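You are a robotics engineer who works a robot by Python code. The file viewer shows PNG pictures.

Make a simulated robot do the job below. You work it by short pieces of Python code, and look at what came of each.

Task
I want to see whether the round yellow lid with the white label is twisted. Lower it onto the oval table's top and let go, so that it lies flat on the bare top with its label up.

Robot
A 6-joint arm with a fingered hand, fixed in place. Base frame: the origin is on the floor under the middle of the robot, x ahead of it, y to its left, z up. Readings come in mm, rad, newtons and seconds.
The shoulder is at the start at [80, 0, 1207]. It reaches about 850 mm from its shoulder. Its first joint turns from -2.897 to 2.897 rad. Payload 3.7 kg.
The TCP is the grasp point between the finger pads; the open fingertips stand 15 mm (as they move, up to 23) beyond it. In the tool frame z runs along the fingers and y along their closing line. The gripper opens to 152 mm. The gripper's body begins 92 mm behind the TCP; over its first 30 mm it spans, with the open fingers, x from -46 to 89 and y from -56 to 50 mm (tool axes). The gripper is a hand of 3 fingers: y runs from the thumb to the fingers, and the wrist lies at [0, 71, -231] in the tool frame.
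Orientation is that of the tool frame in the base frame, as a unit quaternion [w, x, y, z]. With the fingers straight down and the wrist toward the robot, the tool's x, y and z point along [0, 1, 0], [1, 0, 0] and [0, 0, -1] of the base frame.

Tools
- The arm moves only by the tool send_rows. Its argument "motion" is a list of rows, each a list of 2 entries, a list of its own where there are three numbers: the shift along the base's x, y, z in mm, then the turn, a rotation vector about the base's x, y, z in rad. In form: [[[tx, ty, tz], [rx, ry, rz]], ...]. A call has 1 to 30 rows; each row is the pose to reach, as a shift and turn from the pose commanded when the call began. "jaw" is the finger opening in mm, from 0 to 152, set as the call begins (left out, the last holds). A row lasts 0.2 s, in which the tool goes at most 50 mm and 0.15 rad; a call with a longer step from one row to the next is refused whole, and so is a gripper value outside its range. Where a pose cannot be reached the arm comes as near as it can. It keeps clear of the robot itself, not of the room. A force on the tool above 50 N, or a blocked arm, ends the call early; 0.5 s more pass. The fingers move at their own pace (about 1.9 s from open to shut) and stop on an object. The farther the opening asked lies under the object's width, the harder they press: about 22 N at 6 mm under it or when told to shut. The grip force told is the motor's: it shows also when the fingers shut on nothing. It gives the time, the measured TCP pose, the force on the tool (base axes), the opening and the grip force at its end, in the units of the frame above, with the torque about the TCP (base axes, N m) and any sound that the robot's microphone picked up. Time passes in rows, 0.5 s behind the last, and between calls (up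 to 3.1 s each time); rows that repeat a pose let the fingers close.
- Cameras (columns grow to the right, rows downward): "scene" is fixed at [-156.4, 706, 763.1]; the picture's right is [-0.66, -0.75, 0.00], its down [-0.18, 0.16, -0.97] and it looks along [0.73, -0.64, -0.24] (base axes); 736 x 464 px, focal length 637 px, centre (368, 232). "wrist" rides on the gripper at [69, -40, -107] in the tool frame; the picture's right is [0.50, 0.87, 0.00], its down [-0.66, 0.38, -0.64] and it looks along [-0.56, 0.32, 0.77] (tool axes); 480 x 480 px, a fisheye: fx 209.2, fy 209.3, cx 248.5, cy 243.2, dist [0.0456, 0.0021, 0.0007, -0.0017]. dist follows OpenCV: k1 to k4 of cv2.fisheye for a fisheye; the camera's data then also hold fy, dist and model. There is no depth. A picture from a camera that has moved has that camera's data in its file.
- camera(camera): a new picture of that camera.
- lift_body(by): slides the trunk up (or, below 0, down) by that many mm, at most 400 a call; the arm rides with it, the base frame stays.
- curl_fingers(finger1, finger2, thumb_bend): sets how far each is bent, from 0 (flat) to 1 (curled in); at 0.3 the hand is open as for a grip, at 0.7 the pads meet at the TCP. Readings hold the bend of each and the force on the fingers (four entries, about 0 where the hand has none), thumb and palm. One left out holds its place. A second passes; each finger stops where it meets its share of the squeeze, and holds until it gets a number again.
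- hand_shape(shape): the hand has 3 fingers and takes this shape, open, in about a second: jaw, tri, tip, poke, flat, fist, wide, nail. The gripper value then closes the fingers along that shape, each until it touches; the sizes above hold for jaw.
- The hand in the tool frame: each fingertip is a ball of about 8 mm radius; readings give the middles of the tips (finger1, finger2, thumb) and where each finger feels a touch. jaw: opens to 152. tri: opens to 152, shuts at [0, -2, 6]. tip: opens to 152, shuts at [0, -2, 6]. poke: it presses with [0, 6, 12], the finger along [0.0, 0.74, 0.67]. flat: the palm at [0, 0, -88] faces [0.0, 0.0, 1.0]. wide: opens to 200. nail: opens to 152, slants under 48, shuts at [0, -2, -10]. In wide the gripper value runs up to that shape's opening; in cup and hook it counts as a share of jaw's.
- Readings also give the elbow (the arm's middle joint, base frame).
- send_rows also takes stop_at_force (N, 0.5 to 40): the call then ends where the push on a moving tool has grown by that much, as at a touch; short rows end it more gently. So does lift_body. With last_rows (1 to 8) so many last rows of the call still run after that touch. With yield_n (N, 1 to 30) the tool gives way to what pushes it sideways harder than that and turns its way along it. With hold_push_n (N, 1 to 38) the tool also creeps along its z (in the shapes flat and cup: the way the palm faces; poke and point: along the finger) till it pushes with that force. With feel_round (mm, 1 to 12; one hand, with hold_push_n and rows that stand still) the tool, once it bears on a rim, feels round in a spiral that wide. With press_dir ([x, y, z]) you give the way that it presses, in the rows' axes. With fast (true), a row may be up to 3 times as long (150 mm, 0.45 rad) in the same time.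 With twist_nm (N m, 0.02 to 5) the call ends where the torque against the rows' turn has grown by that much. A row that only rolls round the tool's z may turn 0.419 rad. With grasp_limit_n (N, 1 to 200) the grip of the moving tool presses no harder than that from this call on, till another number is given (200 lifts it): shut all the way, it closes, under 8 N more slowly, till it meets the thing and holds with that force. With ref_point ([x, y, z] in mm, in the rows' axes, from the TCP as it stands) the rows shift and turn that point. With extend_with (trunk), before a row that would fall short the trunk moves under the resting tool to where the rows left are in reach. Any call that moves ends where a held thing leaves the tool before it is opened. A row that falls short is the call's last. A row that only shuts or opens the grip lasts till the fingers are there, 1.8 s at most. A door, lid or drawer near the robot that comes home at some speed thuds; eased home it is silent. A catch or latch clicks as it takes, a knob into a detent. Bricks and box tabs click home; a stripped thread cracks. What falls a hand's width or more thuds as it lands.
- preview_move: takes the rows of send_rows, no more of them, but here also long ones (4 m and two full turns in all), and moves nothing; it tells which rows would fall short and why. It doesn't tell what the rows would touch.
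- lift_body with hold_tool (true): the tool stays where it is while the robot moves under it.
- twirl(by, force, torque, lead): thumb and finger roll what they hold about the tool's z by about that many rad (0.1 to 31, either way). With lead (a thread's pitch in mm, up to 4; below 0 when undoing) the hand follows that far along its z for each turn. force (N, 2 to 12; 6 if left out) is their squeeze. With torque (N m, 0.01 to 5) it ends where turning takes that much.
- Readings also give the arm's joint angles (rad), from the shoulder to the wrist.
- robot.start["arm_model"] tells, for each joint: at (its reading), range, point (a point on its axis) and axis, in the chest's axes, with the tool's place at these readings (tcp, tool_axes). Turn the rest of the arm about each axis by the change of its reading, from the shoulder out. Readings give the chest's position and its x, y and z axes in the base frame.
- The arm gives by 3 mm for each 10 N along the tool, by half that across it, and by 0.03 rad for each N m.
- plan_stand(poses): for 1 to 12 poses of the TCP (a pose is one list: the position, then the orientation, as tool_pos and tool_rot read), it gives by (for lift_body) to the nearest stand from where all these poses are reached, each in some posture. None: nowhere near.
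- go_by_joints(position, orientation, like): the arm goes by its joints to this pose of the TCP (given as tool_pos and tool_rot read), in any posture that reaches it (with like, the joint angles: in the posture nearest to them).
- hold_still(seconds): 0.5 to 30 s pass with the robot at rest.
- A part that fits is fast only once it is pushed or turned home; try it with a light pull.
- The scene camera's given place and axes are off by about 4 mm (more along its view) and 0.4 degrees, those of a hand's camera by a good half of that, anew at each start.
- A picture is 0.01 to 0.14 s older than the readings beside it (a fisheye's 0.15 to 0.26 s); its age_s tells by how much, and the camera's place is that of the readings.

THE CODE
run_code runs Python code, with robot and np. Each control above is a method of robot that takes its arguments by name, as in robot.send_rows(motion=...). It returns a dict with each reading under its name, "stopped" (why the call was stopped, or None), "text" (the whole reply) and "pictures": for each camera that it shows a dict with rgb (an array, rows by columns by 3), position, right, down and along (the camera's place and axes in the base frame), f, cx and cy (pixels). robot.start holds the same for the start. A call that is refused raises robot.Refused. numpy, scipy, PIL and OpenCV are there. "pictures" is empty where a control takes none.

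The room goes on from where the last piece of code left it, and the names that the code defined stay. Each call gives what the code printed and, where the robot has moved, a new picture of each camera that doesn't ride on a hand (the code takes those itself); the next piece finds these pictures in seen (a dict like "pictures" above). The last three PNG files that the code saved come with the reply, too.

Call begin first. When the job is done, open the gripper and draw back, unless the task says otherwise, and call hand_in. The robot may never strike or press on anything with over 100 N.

Request:
begin()

```text
The code runs in /workdir/runs/start0.
t: 0.0
tool_pos: [187.3, 305.0, 643.6]
tool_rot: [0.0, 0.706, 0.708, 0.0]
ft_force: [-0.9, -0.3, -0.2]
torque: [0.0, -0.04, -0.01]
grip_width: 151.8
finger_force: 0.1
shape: jaw
bend: [0.3, 0.3, 0.3]
finger forces: [0.0, 0.0, 0.0, 0.1, 0.0, 0.1]
fingertips: [[73.0, 41.9, 5.3], [-73.1, 41.8, 5.6], [0.0, -83.0, 6.9]]
joint angles: [-1.042, 0.157, 0.0, 1.543, 0.658, -2.004, 1.232]
elbow: [124.9, 77.6, 875.7]
trunk travel left (down, up): [-568.0, 272.0]
chest position: [0.1, -0.5, 1207.8]
chest axes: [[1.0, -0.0002, 0.0], [0.0002, 1.0, -0.0001], [0.0, 0.0001, 1.0]]
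at 0 s; pictures: scene
```

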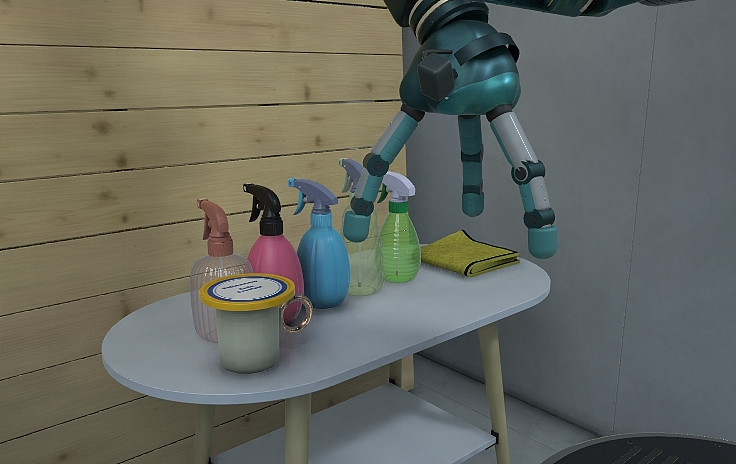

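```python
from PIL import Image
print({k:v for k,v in robot.start.items() if k not in ('pictures','text')})
r=robot.camera(camera='wrist')
w=r['pictures']['wrist']
print({k:v for k,v in w.items() if k!='rgb'})
Image.fromarray(w['rgb']).resize((960,960),Image.LANCZOS).save('w.png')
r=robot.camera(camera='scene')
s=r['pictures']['scene']
print({k:v for k,v in s.items() if k!='rgb'})
Image.fromarray(s['rgb']).crop((150,160,450,420)).resize((1200,1040),Image.LANCZOS).save('s.png')
```

```text
{'stopped': None, 't': 0.0, 'tool_pos': [187.3, 305.0, 643.6], 'tool_rot': [0.0, 0.706, 0.708, 0.0], 'ft_force': [-0.9, -0.3, -0.2], 'torque': [0.0, -0.04, -0.01], 'grip_width': 151.8, 'finger_force': 0.1, 'shape': 'jaw', 'bend': [0.3, 0.3, 0.3], 'finger forces': [0.0, 0.0, 0.0, 0.1, 0.0, 0.1], 'fingertips': [[73.0, 41.9, 5.3], [-73.1, 41.8, 5.6], [0.0, -83.0, 6.9]], 'joint angles': [-1.042, 0.157, 0.0, 1.543, 0.658, -2.004, 1.232], 'elbow': [124.9, 77.6, 875.7], 'trunk travel left (down, up)': [-568.0, 272.0], 'chest position': [0.1, -0.5, 1207.8], 'chest axes': [[1.0, -0.0002, 0.0], [0.0002, 1.0, -0.0001], [0.0, 0.0001, 1.0]], 'arm_model': {'at': [-1.04126, 0.15673, 0.0, 1.5427, 0.65781, -2.00451, 1.23255], 'range': [[-2.86234, 2.86234], [-1.15192, 2.16421], [0.0, 0.0], [0.03491, 2.56563], [-2.86234, 2.86234], [-2.00713, 0.95993], [-3.00197, 3.00197]], 'point': [[80.0, -0.1, 98.3], [80.0, -0.1, 0.1], [88.1, 13.7, -101.1], [124.4, 75.8, -331.6], [168.6, 151.4, -355.6], [257.8, 303.7, -332.8], [212.8, 303.7, -386.4]], 'axis': [[0.0, 0.0001, -1.0], [0.863, -0.5051, -0.0001], [0.0, 0.0, 0.0], [0.863, -0.5051, -0.0001], [0.501, 0.8559, 0.1284], [0.7226, -0.332, -0.6063], [-0.6427, 0.0002, -0.7661]], 'slides': [False, False, False, False, False, False, False], 'tcp': [187.1, 303.7, -563.3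], 'tool_axes': [[0.0002, 1.0, 0.0], [1.0, -0.0002, 0.0001], [0.0001, 0.0, -1.0]]}}
{'position': array([147.5, 374.6, 750.7]), 'right': array([8.669e-01, 4.985e-01, 2.000e-04]), 'down': array([ 0.3814, -0.6636,  0.6436]), 'along': array([ 0.3211, -0.5579, -0.7653]), 'f': 209.2, 'cx': 248.5, 'cy': 243.2, 'fy': 209.3, 'dist': array([ 0.0456,  0.0021,  0.0007, -0.0017]), 'model': 'fisheye', 'age_s': 0.158}
{'position': array([-156.4,  706. ,  763.1]), 'right': array([-0.663 , -0.7487,  0.    ]), 'down': array([-0.1773,  0.157 , -0.9716]), 'along': array([ 0.7274, -0.6441, -0.2368]), 'f': 637.4, 'cx': 368.0, 'cy': 232.0, 'age_s': 0.025}
at 0 s; pictures: w.png, s.png
```

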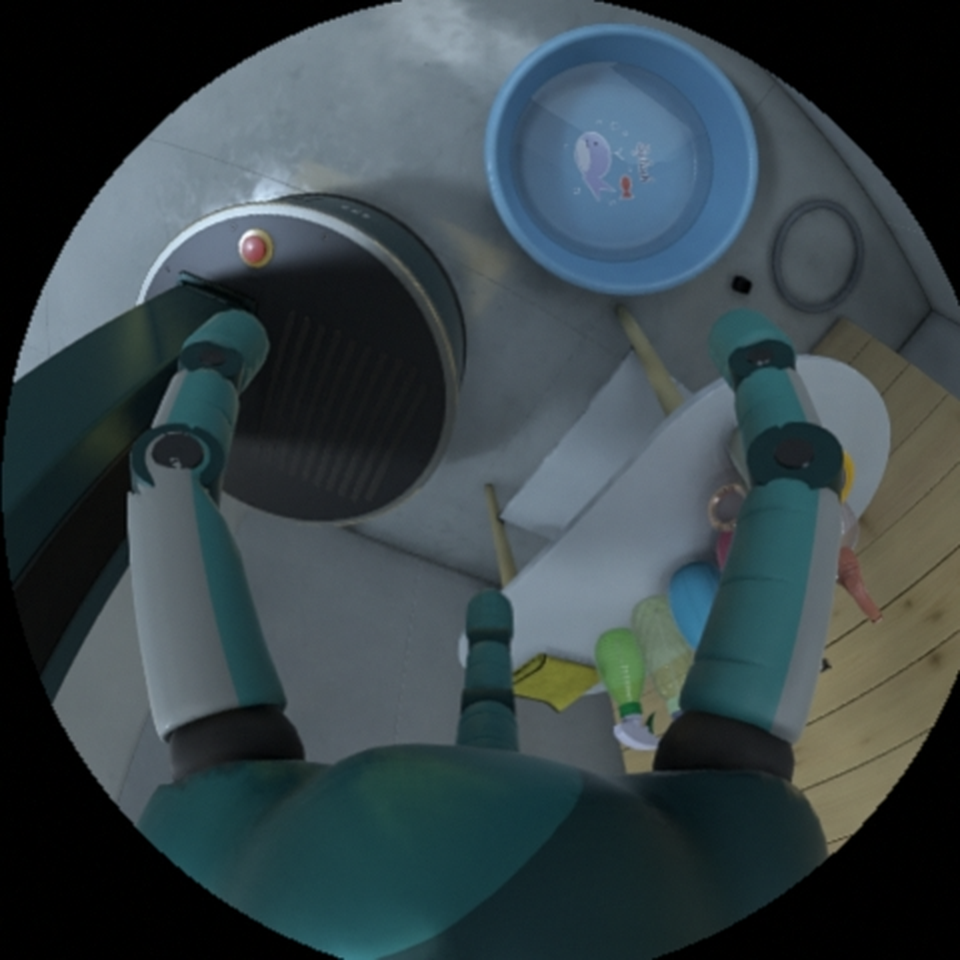

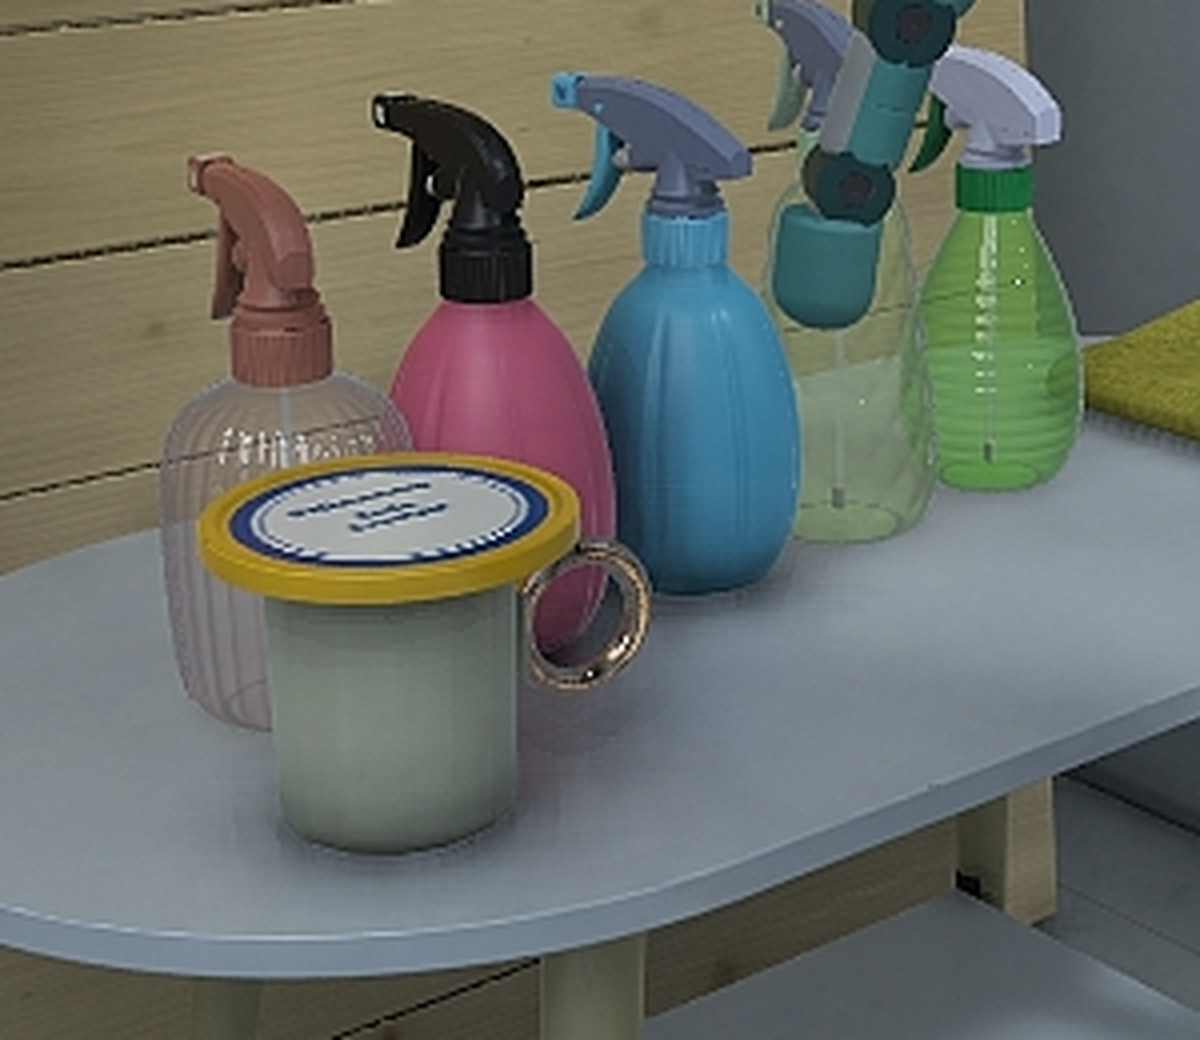

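```python
import cv2
from scipy.spatial.transform import Rotation as Ro
def ray(c,u,v):
    if c.get('model')=='fisheye':
        K=np.array([[c['f'],0,c['cx']],[0,c['fy'],c['cy']],[0,0,1.]])
        x=(u-c['cx'])/c['f']; y=(v-c['cy'])/c['fy']
        td=np.hypot(x,y); th=td; k=c['dist']
        for i in range(20):
            th=td/(1+k[0]*th**2+k[1]*th**4+k[2]*th**6+k[3]*th**8)
        d=np.array([np.sin(th)*x/td,np.sin(th)*y/td,np.cos(th)])
    else:
        d=np.array([(u-c['cx'])/c['f'],(v-c['cy'])/c['f'],1.])
    d=d[0]*np.array(c['right'])+d[1]*np.array(c['down'])+d[2]*np.array(c['along'])
    return np.array(c['position']),d/np.linalg.norm(d)
def proj(c,P):
    P=np.atleast_2d(P)-np.array(c['position'])
    x=P@np.array(c['right']);y=P@np.array(c['down']);z=P@np.array(c['along'])
    if c.get('model')=='fisheye':
        r=np.hypot(x,y); th=np.arctan2(r,z);k=c['dist']
        td=th*(1+k[0]*th**2+k[1]*th**4+k[2]*th**6+k[3]*th**8)
        return np.c_[c['cx']+c['f']*td*x/r,c['cy']+c['fy']*td*y/r]
    return np.c_[c['cx']+c['f']*x/z,c['cy']+c['f']*y/z]
def tri(*rays):
    A=np.zeros((3,3));b=np.zeros(3)
    for o,d in rays:
        M=np.eye(3)-np.outer(d,d);A+=M;b+=M@o
    p=np.linalg.solve(A,b)
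    return p,[np.linalg.norm(np.cross(p-o,d)) for o,d in rays]
def onz(c,u,v,z):
    o,d=ray(c,u,v);return o+d*(z-o[2])/d[2]
w0,s0=w,s
print('handle',tri(ray(s,297,314),ray(w,727/2,507/2)))
print('green collar',tri(ray(s,399,207),ray(w,631/2,710/2)))
print('pink nozzle',tri(ray(s,198,202),ray(w,877/2,617/2)))
print('cloth corner',tri(ray(s,467,276),ray(w,545/2,655/2)))
```

```text
handle (array([486.37740599, 259.70316383, 464.36669348]), [np.float64(0.009954152241308361), np.float64(0.009954152241319238)])
green collar (array([617.79808756, -49.92880857, 544.49596175]), [np.float64(0.9420507164999944), np.float64(0.9420507165000375)])
pink nozzle (array([656.2364367 , 303.54527137, 592.65715221]), [np.float64(0.3033314168708307), np.float64(0.3033314168707202)])
cloth corner (array([ 553.62761302, -163.60631931,  410.63723438]), [np.float64(0.16809558134133235), np.float64(0.16809558134143635)])
at 0 s; pictures: none, as the robot has not moved
```

```python
def R_of(q): return Ro.from_quat([q[1],q[2],q[3],q[0]])
cmd={'p':np.array(robot.start['tool_pos']),'R':Ro.from_matrix(np.array([[0,1,0],[1,0,0],[0,0,-1.]]).T)}
def show(r):
    for k in ['stopped','t','tool_pos','tool_rot','ft_force','torque','grip_width','finger_force','finger forces','fingertips','joint angles']:
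        print(k,r.get(k),end='; ')
    print()
def rows_to(p,R=None,step=35,astep=0.1,frm=None):
    frm=frm or cmd
    dp=np.array(p,float)-frm['p']; rv=np.zeros(3) if R is None else (R*frm['R'].inv()).as_rotvec()
    n=max(1,int(np.ceil(max(np.linalg.norm(dp)/step,np.linalg.norm(rv)/astep))))
    return [[list(map(float,dp*i/n)),list(map(float,rv*i/n))] for i in range(1,n+1)]
def go(p,R=None,step=35,astep=0.1,hold=1,**kw):
    rows=rows_to(p,R,step,astep); rows+= [rows[-1]]*hold
    assert len(rows)<=30,len(rows)
    r=robot.send_rows(motion=rows,**kw)
    if r['stopped'] is None:
        cmd['p']=np.array(p,float)
        if R is not None: cmd['R']=R
    else:
        cmd['p']=np.array(r['tool_pos']);cmd['R']=R_of(r['tool_rot'])
    show(r);return r
def wpic(name='w.png',sc=2):
    robot.hold_still(seconds=0.5)
    w=robot.camera(camera='wrist')['pictures']['wrist']
    Image.fromarray(w['rgb']).resize((480*sc,480*sc),Image.LANCZOS).save(name);return w
print(robot.preview_move(motion=[[[0,0,70],[0,0,0]],[[260,0,70],[0,0,0]]])['text'])
r=go([187.3,305,715]); print(r['text'])
r=go([430,305,715])
w1=wpic()
```

```text
would fall short: row 1, 2 (row 1: joint 5 at its end (1 is at the shoulder); short by 68.0 mm and 0.0 rad; no clear posture reaches the last pose from here; it does with the tool turned by [0.367, -0.367, 0.0] rad about the base axes; with extend_with the robot looks for a place from which the rows are in reach)
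fingertips at the last pose, as now bent (base frame): [[489.0, 377.0, 708.0], [489.0, 231.0, 708.0], [363.0, 304.0, 708.0]]
stopped None; t 0.5; tool_pos [186.9, 305.0, 646.9]; tool_rot [0.0, 0.706, 0.708, 0.0]; ft_force [0.1, -0.3, 0.1]; torque [-0.03, 0.0, 0.02]; grip_width 151.8; finger_force 0.2; finger forces [0.1, 0.0, 0.0, 0.0, 0.0, 0.0]; fingertips [[73.0, 41.9, 5.3], [-73.1, 41.8, 5.6], [0.0, -83.0, 6.9]]; joint angles [-1.044, 0.157, 0.0, 1.553, 0.661, -2.012, 1.243]; 
t: 0.5
tool_pos: [186.9, 305.0, 646.9]
tool_rot: [0.0, 0.706, 0.708, 0.0]
ft_force: [0.1, -0.3, 0.1]
torque: [-0.03, 0.0, 0.02]
grip_width: 151.8
finger_force: 0.2
shape: jaw
bend: [0.3, 0.3, 0.3]
finger forces: [0.1, 0.0, 0.0, 0.0, 0.0, 0.0]
fingertips: [[73.0, 41.9, 5.3], [-73.1, 41.8, 5.6], [0.0, -83.0, 6.9]]
joint angles: [-1.044, 0.157, 0.0, 1.553, 0.661, -2.012, 1.243]
elbow: [124.9, 77.6, 875.7]
out of reach, approached as far as the arm can: row 1 (row 1: joint 5 at its end (1 is at the shoulder); short by 20.0 mm and 0.0 rad)
joints allow a turn about the tool's z of: [1.745, 0.0]
trunk travel left (down, up): [-568.0, 272.0]
chest position: [0.1, -0.5, 1207.8]
chest axes: [[1.0, 0.0, 0.0], [0.0, 1.0, -0.0001], [0.0, 0.0001, 1.0]]
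stopped None; t 1.1; tool_pos [198.1, 304.9, 644.1]; tool_rot [-0.001, 0.708, 0.706, 0.002]; ft_force [0.2, -0.1, -0.1]; torque [-0.03, 0.01, -0.03]; grip_width 151.8; finger_force 0.0; finger forces [0.0, 0.0, 0.1, 0.1, 0.0, 0.0]; fingertips [[73.0, 41.9, 5.3], [-73.1, 41.8, 5.6], [0.0, -83.0, 6.9]]; joint angles [-1.018, 0.173, 0.0, 1.524, 0.651, -2.011, 1.211];
at 2 s; pictures: scene, w.png
```

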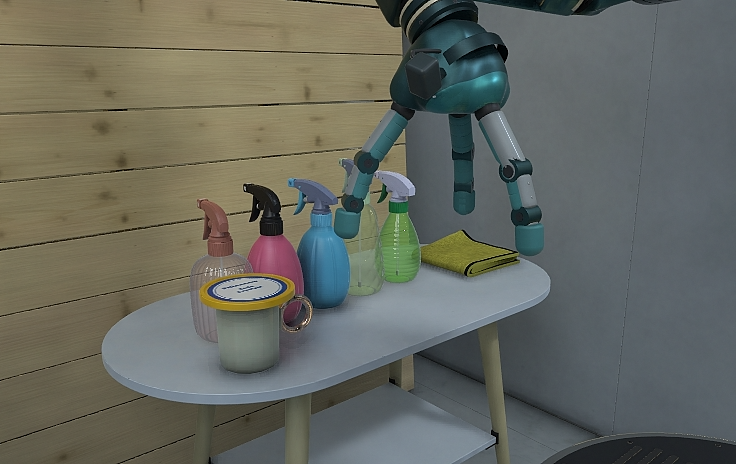

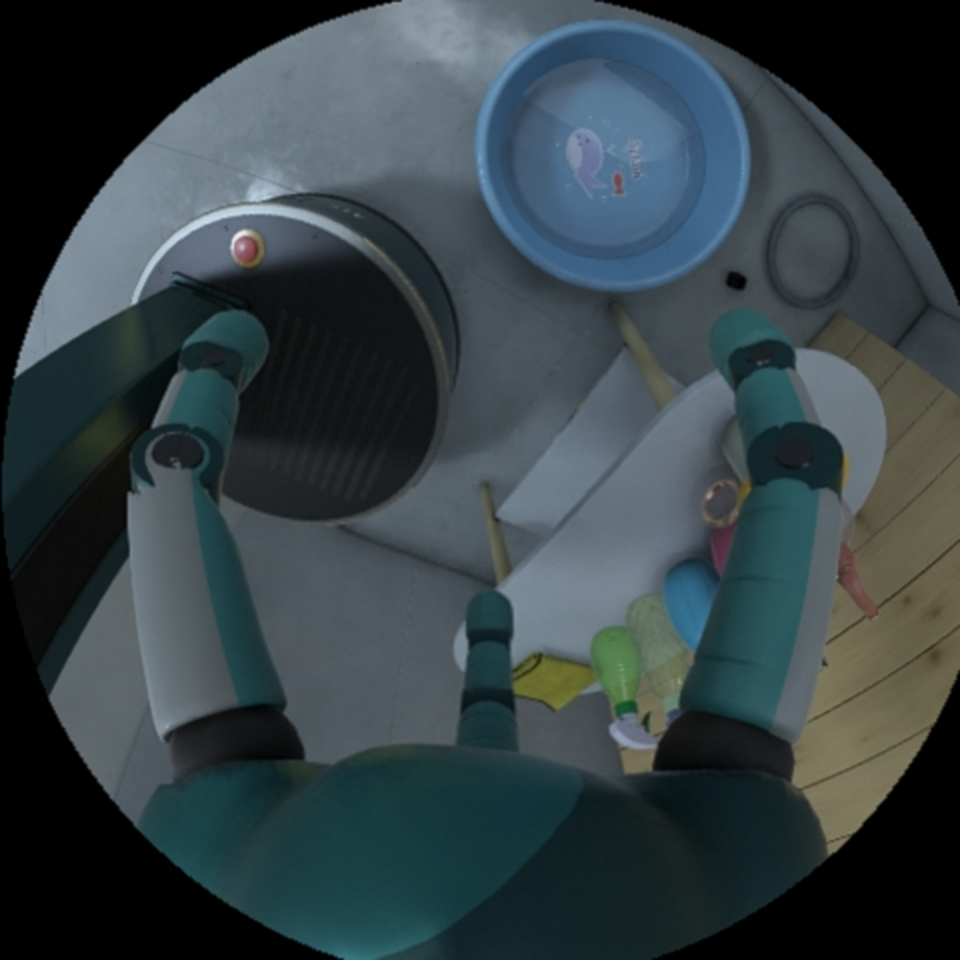

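```python
print(r['text'])
q0=[0,0.7071,0.7071,0]
for P in [[430,305,715],[505,310,650],[505,310,500],[480,100,415],[480,100,560]]:
    print(P,robot.plan_stand(poses=[P+q0])['text'])
print(robot.plan_stand(poses=[P+q0 for P in [[430,305,700],[505,310,650],[505,310,500],[480,100,415],[480,100,560]]])['text'])
```

```text
t: 1.1
tool_pos: [198.1, 304.9, 644.1]
tool_rot: [-0.001, 0.708, 0.706, 0.002]
ft_force: [0.2, -0.1, -0.1]
torque: [-0.03, 0.01, -0.03]
grip_width: 151.8
finger_force: 0.0
shape: jaw
bend: [0.3, 0.3, 0.3]
finger forces: [0.0, 0.0, 0.1, 0.1, 0.0, 0.0]
fingertips: [[73.0, 41.9, 5.3], [-73.1, 41.8, 5.6], [0.0, -83.0, 6.9]]
joint angles: [-1.018, 0.173, 0.0, 1.524, 0.651, -2.011, 1.211]
elbow: [126.4, 79.9, 877.1]
out of reach, approached as far as the arm can: row 1 (row 1: joint 5 at its end (1 is at the shoulder); short by 25.0 mm and 0.0 rad)
joints allow a turn about the tool's z of: [1.745, 0.0]
trunk travel left (down, up): [-568.0, 272.0]
chest position: [0.4, -0.5, 1207.8]
chest axes: [[1.0, 0.0001, -0.0003], [-0.0001, 1.0, -0.0001], [0.0003, 0.0001, 1.0]]
[430, 305, 715] by: None
[505, 310, 650] by: None
[505, 310, 500] by: None
[480, 100, 415] by: None
[480, 100, 560] by: None
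by: None
at 2 s; pictures: scene
```

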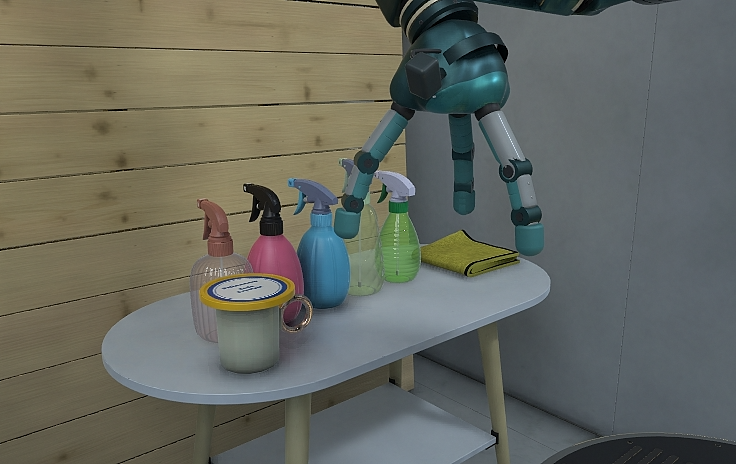

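```python
from scipy.optimize import least_squares
am=robot.start['arm_model']
at=np.array(am['at']);rng=np.array(am['range']);pts=np.array(am['point']);axs=np.array(am['axis'])
tcp0=np.array(am['tcp']);TA=np.array(am['tool_axes']).T
def fk(q,chest=(0,0,1207.8),allp=False):
    R=np.eye(3);t=np.zeros(3);out=[]
    for i in range(7):
        out.append(R@pts[i]+t+chest)
        if i==2: continue
        Ri=Ro.from_rotvec(axs[i]/np.linalg.norm(axs[i])*(q[i]-at[i])).as_matrix()
        t=t+R@(pts[i]-Ri@pts[i]);R=R@Ri
    if allp: return out+[R@tcp0+t+chest]
    return R@tcp0+t+np.array(chest),R@TA
idx=[0,1,3,4,5,6]
def ik(p,R,cz=1207.8,seeds=None,n=12):
    Rm=R.as_matrix();res=[]
    lo,hi=rng[idx,0],rng[idx,1]
    rs=np.random.RandomState(0)
    seeds=seeds or [lo+(hi-lo)*rs.rand(6) for i in range(n)]
    for s_ in seeds:
        def f(x):
            q=np.zeros(7);q[idx]=x;pp,RR=fk(q,(0,0,cz))
            return np.r_[(pp-p)/300,Ro.from_matrix(RR@Rm.T).as_rotvec()]
        o=least_squares(f,np.clip(s_,lo+1e-4,hi-1e-4),bounds=(lo,hi),max_nfev=60)
        if o.cost<1e-7 and not any(np.abs(o.x-x).max()<0.05 for x in res): res.append(o.x)
    return res
R0=Ro.from_matrix(np.array([[0,1,0],[1,0,0],[0,0,-1.]]).T)
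def Ryaw(deg): return Ro.from_euler('z',deg,degrees=True)*R0
def quat(R):
    x,y,z,w_=R.as_quat();return [float(w_),float(x),float(y),float(z)]
print(fk(r['joint angles']))
for yaw in range(-180,180,30):
    print(yaw,[robot.plan_stand(poses=[P+quat(Ryaw(yaw))])['text'] for P in [[505,310,650],[505,310,500],[480,100,415],[480,100,560]]])
```

```text
(array([197.49136988, 305.15102808, 645.16772731]), array([[ 0.00387728,  0.99998943,  0.00247943],
       [ 0.99998602, -0.00388617,  0.00359107],
       [ 0.00360065,  0.00246547, -0.99999048]]))
-180 ['by: -200.0', 'by: -400.0', 'by: -300.0', 'by: -100.0']
-150 ['by: -100.0', 'by: -200.0', 'by: -300.0', 'by: -100.0']
-120 ['by: -200.0', 'by: -400.0', 'by: -300.0', 'by: -100.0']
-90 ['by: -300.0', 'by: -500.0', 'by: -300.0', 'by: -200.0']
-60 ['by: -200.0', 'by: -300.0', 'by: -200.0', 'by: -100.0']
-30 ['by: None', 'by: None', 'by: None', 'by: None']
0 ['by: None', 'by: None', 'by: None', 'by: None']
30 ['by: None', 'by: None', 'by: None', 'by: None']
60 ['by: None', 'by: None', 'by: None', 'by: None']
90 ['by: None', 'by: None', 'by: -200.0', 'by: -100.0']
120 ['by: None', 'by: -300.0', 'by: -300.0', 'by: -200.0']
150 ['by: -300.0', 'by: -400.0', 'by: -300.0', 'by: -100.0']
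at 2 s; pictures: scene
```

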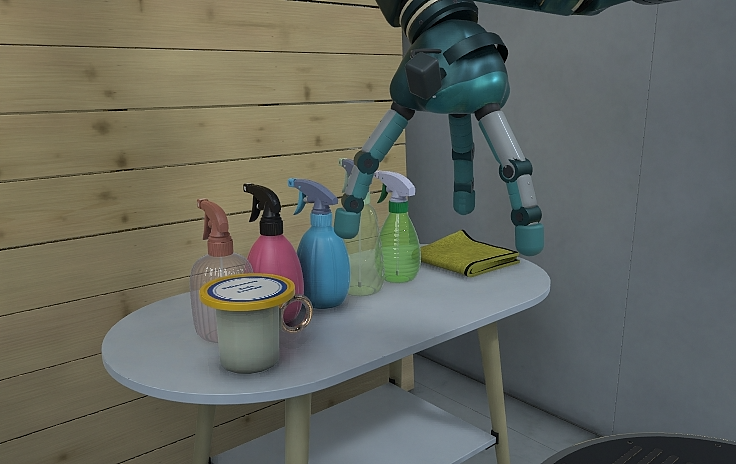

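```python
np.set_printoptions(precision=2,suppress=True,linewidth=160)
cmd['p']=np.array(r['tool_pos'])
for yaw in [-30,-60,-90,-120,-150,-180]:
    print('yaw',yaw)
    for P,cz in [([200,305,644],1207.8),([400,305,680],1107),([505,310,500],950),([480,100,415],880)]:
        print('  ',P,cz,ik(np.array(P),Ryaw(yaw),cz,n=10))
print(robot.preview_move(motion=[[[0,0,0],[0,0,-0.5]],[[0,0,0],[0,0,-1.0]],[[50,0,0],[0,0,-1.5]],[[100,0,30],[0,0,-2.0]],[[150,0,50],[0,0,-2.5]]])['text'])
```

```text
yaw -30
   [200, 305, 644] 1207.8 [array([-0.98,  0.08,  1.64,  0.71, -1.73,  1.62])]
   [400, 305, 680] 1107 []
   [505, 310, 500] 950 [array([-0.51,  0.96,  0.54,  0.61, -1.85,  1.11])]
   [480, 100, 415] 880 []
yaw -60
   [200, 305, 644] 1207.8 [array([-1.  , -0.03,  1.77,  0.62, -1.4 ,  2.05])]
   [400, 305, 680] 1107 [array([-0.6 ,  0.46,  1.6 ,  0.74, -1.9 ,  1.96])]
   [505, 310, 500] 950 [array([-0.5 ,  0.75,  0.97,  0.71, -1.71,  1.65])]
   [480, 100, 415] 880 []
yaw -90
   [200, 305, 644] 1207.8 [array([-1.1 , -0.1 ,  1.84,  0.33, -1.12,  2.62])]
   [400, 305, 680] 1107 [array([-0.63,  0.37,  1.76,  0.55, -1.65,  2.38])]
   [505, 310, 500] 950 [array([-0.51,  0.62,  1.23,  0.6 , -1.48,  2.14])]
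   [480, 100, 415] 880 [array([-0.07,  0.34,  1.65,  0.73, -1.84,  1.9 ])]
yaw -120
   [200, 305, 644] 1207.8 [array([-1.24, -0.12,  1.86, -0.14, -1.06, -2.93])]
   [400, 305, 680] 1107 [array([-0.71,  0.31,  1.85,  0.22, -1.5 ,  2.86])]
   [505, 310, 500] 950 [array([-0.57,  0.54,  1.38,  0.31, -1.29,  2.67])]
   [480, 100, 415] 880 [array([-0.11,  0.25,  1.8 ,  0.55, -1.58,  2.34])]
yaw -150
   [200, 305, 644] 1207.8 [array([-1.36, -0.07,  1.81, -0.52, -1.27, -2.27])]
   [400, 305, 680] 1107 [array([-0.81,  0.31,  1.86, -0.18, -1.49, -2.91])]
   [505, 310, 500] 950 []
   [480, 100, 415] 880 [array([-0.19,  0.19,  1.88,  0.22, -1.4 ,  2.84])]
yaw -180
   [200, 305, 644] 1207.8 [array([-1.41,  0.03,  1.7 , -0.69, -1.59, -1.79])]
   [400, 305, 680] 1107 [array([-0.89,  0.36,  1.77, -0.52, -1.64, -2.43])]
   [505, 310, 500] 950 [array([-0.72,  0.56,  1.33, -0.45, -1.36, -2.45])]
   [480, 100, 415] 880 [array([-0.3 ,  0.19,  1.88, -0.19, -1.4 , -2.88])]
would fall short: row 5 (row 5: joint 6 at its end (1 is at the shoulder); short by 38.0 mm and 0.384 rad; another posture of the arm reaches the last pose; with extend_with the robot looks for a place from which the rows are in reach)
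fingertips at the last pose, as now bent (base frame): [[357.0, 223.0, 691.0], [270.0, 341.0, 691.0], [415.0, 357.0, 690.0]]
at 2 s; pictures: scene
```

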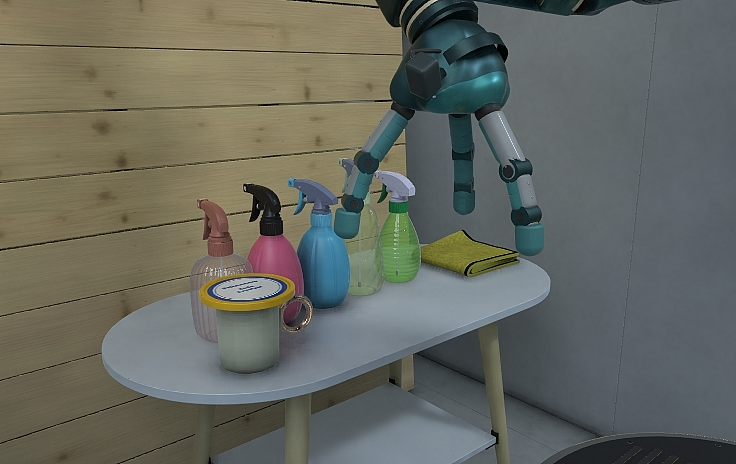

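```python
def go(p,R=None,step=35,astep=0.1,hold=1,**kw):
    rows=rows_to(p,R,step,astep); rows+= [rows[-1]]*hold
    assert len(rows)<=30,len(rows)
    pv=robot.preview_move(motion=rows)['text']
    if 'would fall short' in pv and not 'would fall short: none' in pv:
        raise Exception(pv)
    r=robot.send_rows(motion=rows,**kw)
    short='out of reach' in r['text']
    if r['stopped'] is None and not short:
        cmd['p']=np.array(p,float)
        if R is not None: cmd['R']=R
    else:
        print(r['text'])
        cmd['p']=np.array(r['tool_pos']);cmd['R']=R_of(r['tool_rot'])
    show(r);return r
cmd['R']=R_of(r['tool_rot'])
print(robot.preview_move(motion=[[[0,0,0],[0,0,-0.5]]])['text'])
r=go([200,305,644],Ryaw(-90))
r=go([260,305,720],Ryaw(-90))
r=robot.lift_body(by=-100,hold_tool=True);print(r['text'])
```

```text
every row is in reach
fingertips at the last pose, as now bent (base frame): [[270.0, 350.0, 641.0], [199.0, 223.0, 641.0], [124.0, 348.0, 640.0]]
stopped None; t 5.2; tool_pos [199.5, 307.2, 646.1]; tool_rot [0.003, 1.0, -0.003, 0.0]; ft_force [-0.1, -0.9, 0.7]; torque [0.0, -0.02, -0.01]; grip_width 151.8; finger_force 0.1; finger forces [0.1, 0.0, 0.0, 0.1, 0.0, 0.1]; fingertips [[73.0, 41.9, 5.3], [-73.1, 41.8, 5.6], [0.0, -83.0, 6.9]]; joint angles [-1.101, -0.096, 0.0, 1.848, 0.323, -1.136, 2.634]; 
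stopped None; t 6.2; tool_pos [257.8, 307.2, 724.2]; tool_rot [0.001, 1.0, -0.001, -0.001]; ft_force [0.3, -0.5, -0.1]; torque [0.0, 0.0, 0.04]; grip_width 151.8; finger_force 0.1; finger forces [0.0, 0.0, 0.1, 0.1, 0.1, 0.0]; fingertips [[73.0, 41.9, 5.3], [-73.1, 41.8, 5.6], [0.0, -83.0, 6.9]]; joint angles [-0.923, 0.037, 0.0, 2.002, 0.4, -1.461, 2.573]; 
t: 8.3
tool_pos: [257.3, 307.2, 724.5]
tool_rot: [0.002, 1.0, -0.002, -0.001]
ft_force: [-0.2, -0.2, -1.0]
torque: [-0.04, 0.02, 0.0]
grip_width: 151.8
finger_force: 0.1
shape: jaw
bend: [0.3, 0.3, 0.3]
finger forces: [0.1, 0.0, 0.1, 0.0, 0.0, 0.0]
fingertips: [[73.0, 41.9, 5.3], [-73.1, 41.8, 5.6], [0.0, -83.0, 6.9]]
joint angles: [-0.925, 0.194, 0.0, 2.241, 0.407, -1.824, 2.728]
elbow: [139.3, 77.8, 777.6]
trunk travel left (down, up): [-468.0, 372.0]
chest position: [-0.0, 0.4, 1106.8]
chest axes: [[1.0, 0.0, -0.0001], [0.0, 1.0, -0.0001], [0.0001, 0.0001, 1.0]]
at 8 s; pictures: scene
```

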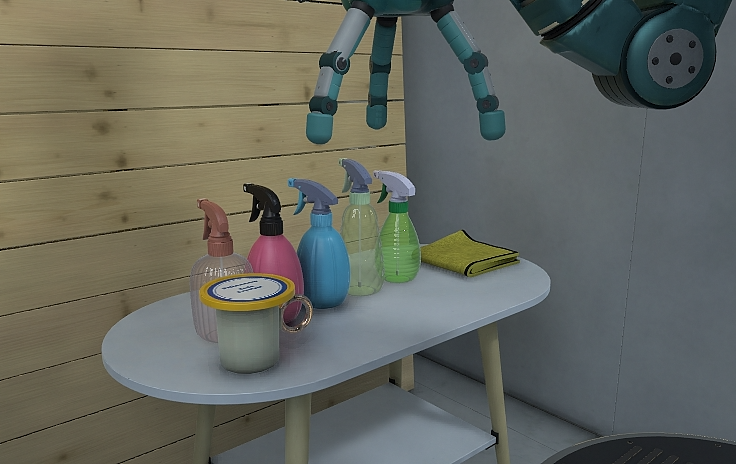

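```python
r=go([400,305,690]);w2=wpic('w2.png')
r=go([480,300,660]);w3=wpic('w3.png')
```

```text
stopped None; t 9.9; tool_pos [397.3, 306.3, 693.0]; tool_rot [0.002, 1.0, -0.001, -0.001]; ft_force [0.9, 0.0, -0.3]; torque [0.0, 0.0, 0.02]; grip_width 151.8; finger_force 0.0; finger forces [0.1, 0.1, 0.0, 0.1, 0.1, 0.0]; fingertips [[73.0, 41.9, 5.3], [-73.1, 41.8, 5.6], [0.0, -83.0, 6.9]]; joint angles [-0.642, 0.382, 0.0, 1.792, 0.541, -1.693, 2.419]; 
stopped None; t 11.6; tool_pos [477.5, 302.4, 664.6]; tool_rot [0.003, 1.0, -0.002, -0.001]; ft_force [0.0, -0.1, 0.4]; torque [0.0, -0.01, -0.02]; grip_width 151.8; finger_force 0.0; finger forces [0.1, 0.0, 0.0, 0.0, 0.0, 0.0]; fingertips [[73.0, 41.9, 5.3], [-73.1, 41.8, 5.6], [0.0, -83.0, 6.9]]; joint angles [-0.527, 0.539, 0.0, 1.407, 0.585, -1.553, 2.211];
at 12 s; pictures: scene, w2.png, w3.png
```

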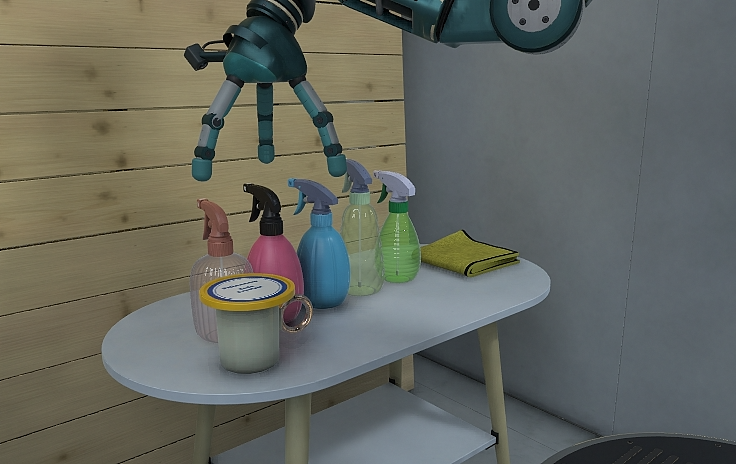

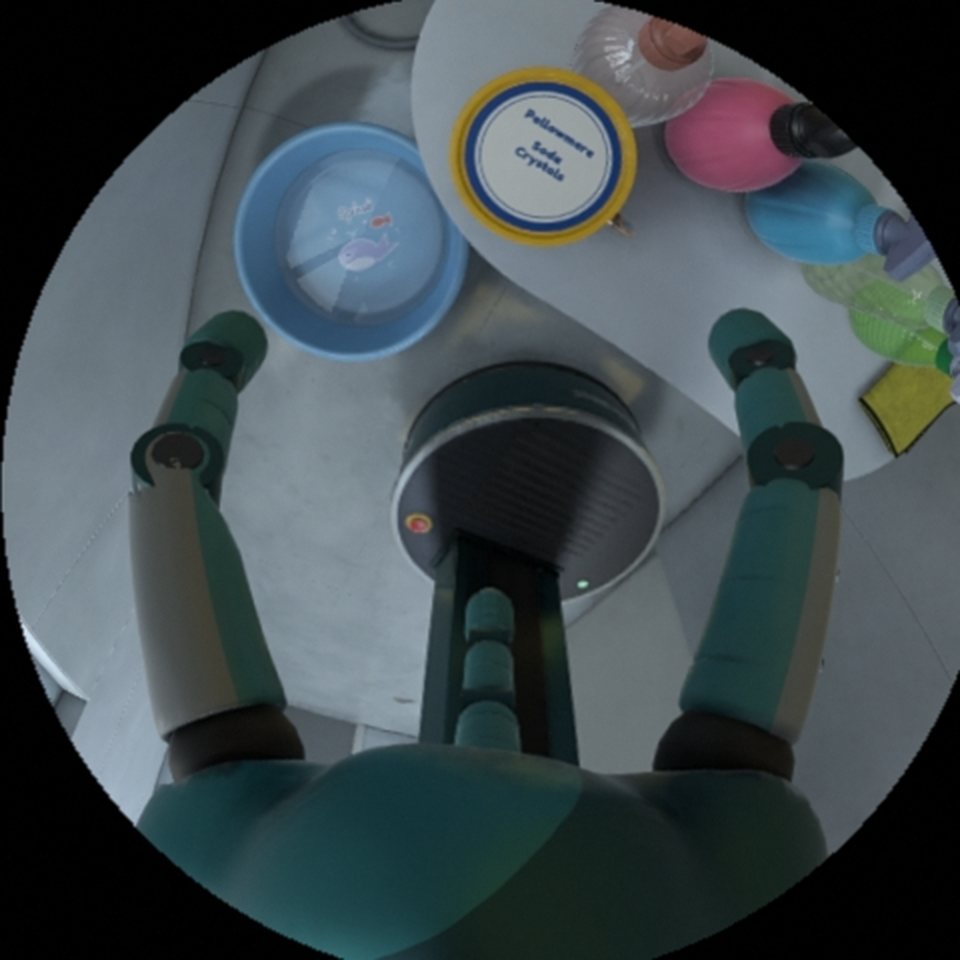

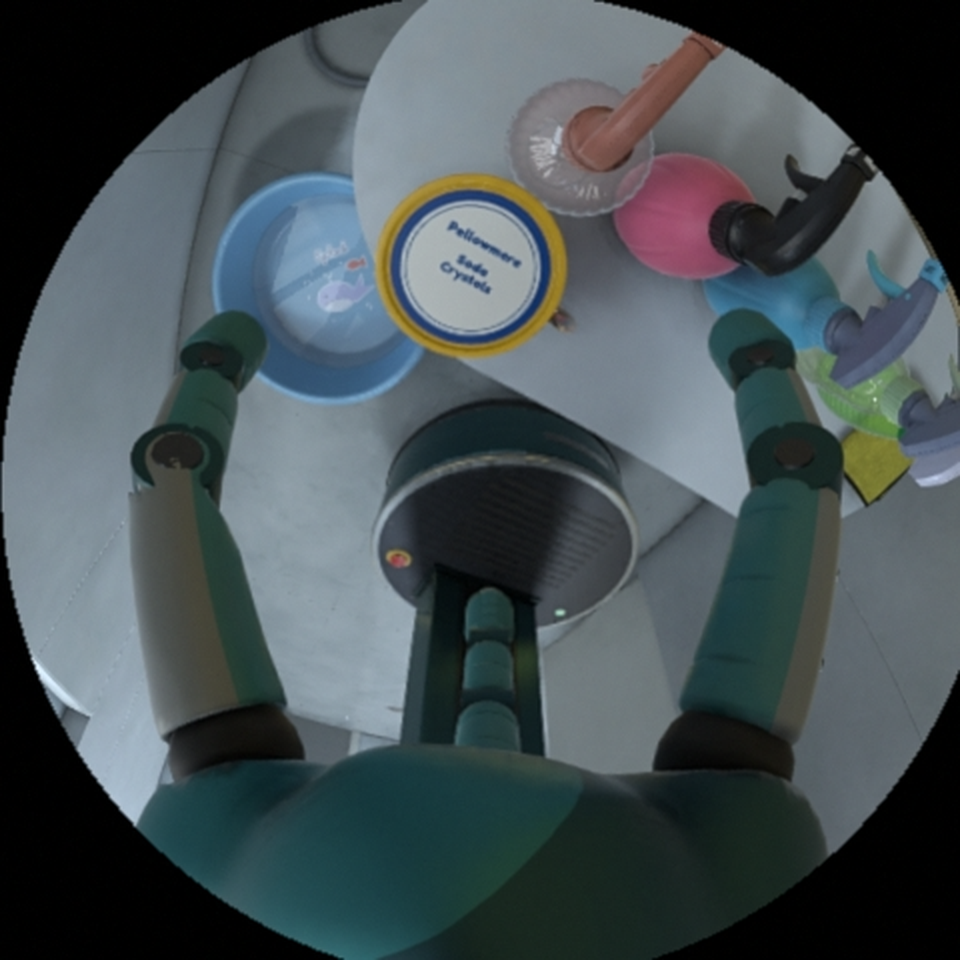

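```python
s1=robot.camera(camera='scene')['pictures']['scene']
def label_contour(c,uv,kind):
    im=cv2.resize(c['rgb'],None,fx=4,fy=4,interpolation=cv2.INTER_CUBIC).astype(float)
    Rr,G,B=im[...,0],im[...,1],im[...,2]
    m=(((Rr+G)/2-B>45)&(Rr>G)&(G>0.6*Rr)).astype(np.uint8)
    u,v=uv; box=np.zeros_like(m); box[max(0,int(v*4-240)):int(v*4+240),int(u*4-240):int(u*4+240)]=1; m*=box
    cs,h=cv2.findContours(m,cv2.RETR_CCOMP,cv2.CHAIN_APPROX_NONE)
    o=sorted(cs,key=cv2.contourArea)[::-1]
    return [(x[:,0,:]+0.5)/4-0.5 for x in o[:2]]
cons={}
for n,c,uv in [('w2',w2,(272,78)),('w3',w3,(236,133)),('s',s1,(247,291))]:
    cons[n]=(c,label_contour(c,uv,0)); print(n,[len(x) for x in cons[n][1]],[ (x.min(0),x.max(0)) for x in cons[n][1]])
def fitc(items,x0):
    rs=[(np.array(c['position']),np.array([ray(c,*p)[1] for p in P[::8]])) for c,P in items]
    def f(x):
        out=[]
        for o,D in rs:
            Q=o+D*((x[2]-o[2])/D[:,2])[:,None]
            out.append(np.hypot(Q[:,0]-x[0],Q[:,1]-x[1])-x[3])
        return np.concatenate(out)
    o=least_squares(f,x0,loss='soft_l1');return o.x,np.std(o.fun)
for k in (0,1):
    print(k,'wrist',fitc([(cons[n][0],cons[n][1][k]) for n in ('w2','w3')],[500,310,500,55]))
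print('all inner',fitc([(cons[n][0],cons[n][1][1]) for n in ('w2','w3','s')],[500,310,500,55]))
print('text',tri(ray(w2,527/2,114/2),ray(w3,450/2,227/2)))
print('pink collar',tri(ray(s1,220,240),ray(w3,603/2,140/2),ray(w2,668/2,42/2)))
print('black collar',tri(ray(s1,271,227),ray(w3,735/2,230/2),ray(w2,790/2,130/2)))
print('blue collar',tri(ray(s1,321,219),ray(w3,833/2,325/2),ray(w2,870/2,228/2)))
Image.fromarray(s1['rgb']).crop((185,255,325,385)).resize((1120,1040),Image.LANCZOS).save('s.png')
Image.fromarray(w3['rgb']).crop((170,30,350,200)).resize((1080,1020),Image.LANCZOS).save('w.png')
```

```text
w2 [1046, 896] [(array([224.38,  33.38]), array([317.88, 122.38])), (array([230.88,  39.62]), array([311.38, 116.12]))]
w3 [1067, 918] [(array([187.88,  86.62]), array([282.88, 178.12])), (array([193.88,  93.62]), array([275.88, 172.62]))]
s [854, 681] [(array([198.62, 272.62]), array([294.38, 310.62])), (array([206.38, 275.12]), array([287.12, 301.88]))]
0 wrist (array([496.55, 331.46, 508.16,  58.03]), np.float64(0.3451754207740967))
1 wrist (array([496.38, 331.73, 508.4 ,  49.81]), np.float64(0.24638159148845243))
all inner (array([496.41, 331.53, 513.19,  49.09]), np.float64(1.936360373725621))
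text (array([514.28, 354.05, 508.72]), [np.float64(0.33844685498503835), np.float64(0.3384468549850367)])
pink collar (array([590.19, 312.11, 551.1 ]), [np.float64(3.4908552967764837), np.float64(4.382615538938924), np.float64(4.680643177624261)])
black collar (array([598.48, 228.36, 553.42]), [np.float64(5.257074412706419), np.float64(3.519776343516659), np.float64(3.113632666741528)])
blue collar (array([605.48, 131.92, 549.12]), [np.float64(4.277392825256664), np.float64(3.3912146381082096), np.float64(5.41708489953674)])
at 12 s; pictures: s.png, w.png
```

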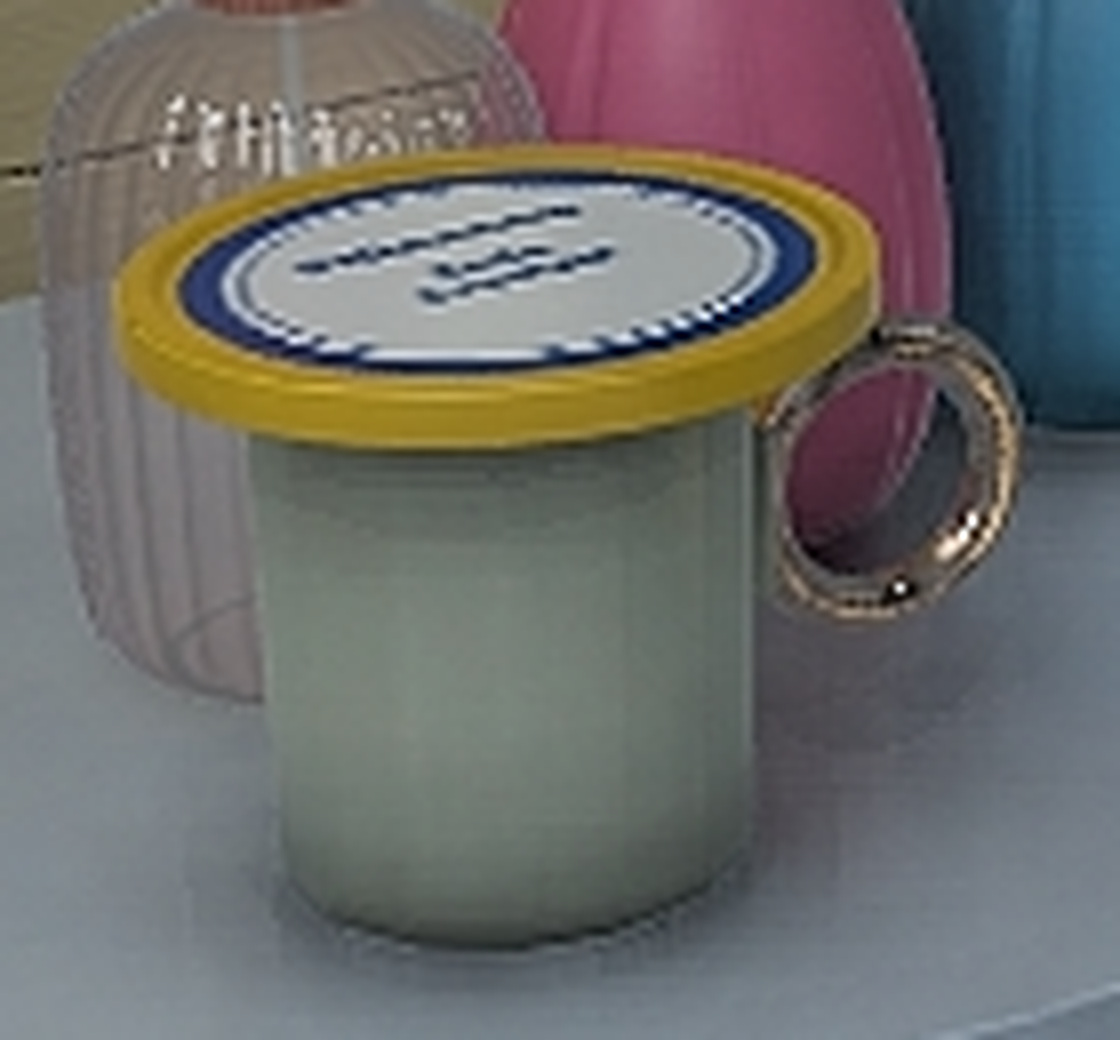

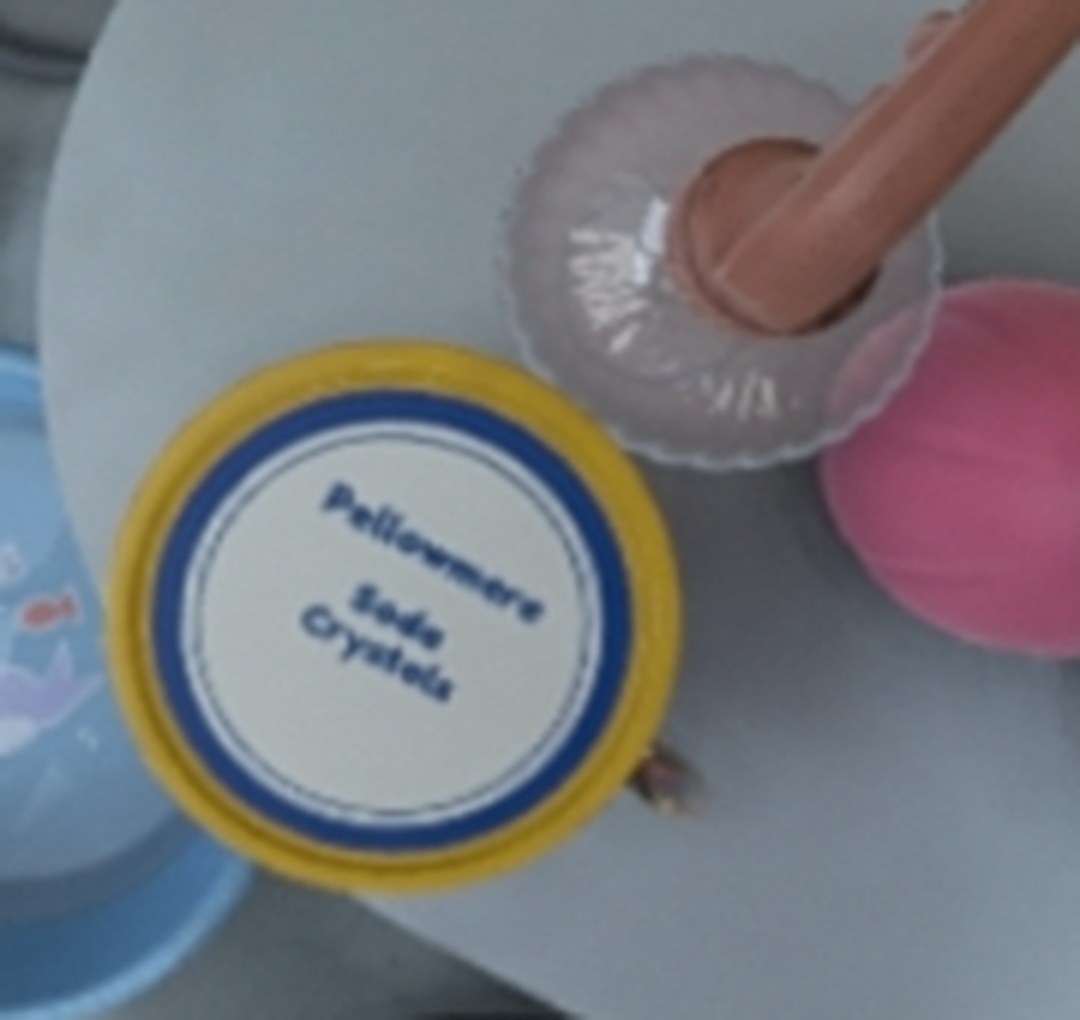

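```python
from PIL import ImageDraw
def crop(c,box,sc,name,marks=()):
    im=Image.fromarray(c['rgb']).crop(box).resize(((box[2]-box[0])*sc,(box[3]-box[1])*sc),Image.LANCZOS)
    d=ImageDraw.Draw(im)
    for P,col in marks:
        for u,v in proj(c,np.array(P,float)):
            x,y=(u+.5-box[0])*sc,(v+.5-box[1])*sc
            d.ellipse([x-2,y-2,x+2,y+2],fill=col)
    im.save(name)
rr=robot.hold_still(seconds=0.5);show(rr)
p=np.array(rr['tool_pos']);Rt=R_of(rr['tool_rot'])
tips=p+Rt.apply(rr['fingertips'])
crop(s1,(170,20,370,260),5,'s.png',[(tips,'red'),([w3['position']],'red'),([p],'yellow'),([[591,312,z] for z in range(540,621,10)],'cyan'),([[x,312-(x-591)*9/65,600] for x in range(571,662,10)],'lime')])
crop(w3,(230,0,400,150),6,'w.png',[([[591,312,z] for z in range(540,621,10)],'cyan'),([[x,312-(x-591)*9/65,600] for x in range(571,662,10)],'lime')])
print(w3['position'],w3['along'])
```

```text
stopped None; t 12.6; tool_pos [477.4, 302.4, 664.3]; tool_rot [0.003, 1.0, -0.002, -0.001]; ft_force [0.3, 0.1, 0.1]; torque [0.01, 0.03, -0.02]; grip_width 151.8; finger_force 0.0; finger forces [0.0, 0.1, 0.0, 0.1, 0.0, 0.0]; fingertips [[73.0, 41.9, 5.3], [-73.1, 41.8, 5.6], [0.0, -83.0, 6.9]]; joint angles [-0.527, 0.539, 0.0, 1.408, 0.585, -1.553, 2.211]; 
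[548.2 342.9 770.2] [-0.56 -0.32 -0.76]
at 13 s; pictures: scene, s.png, w.png
```

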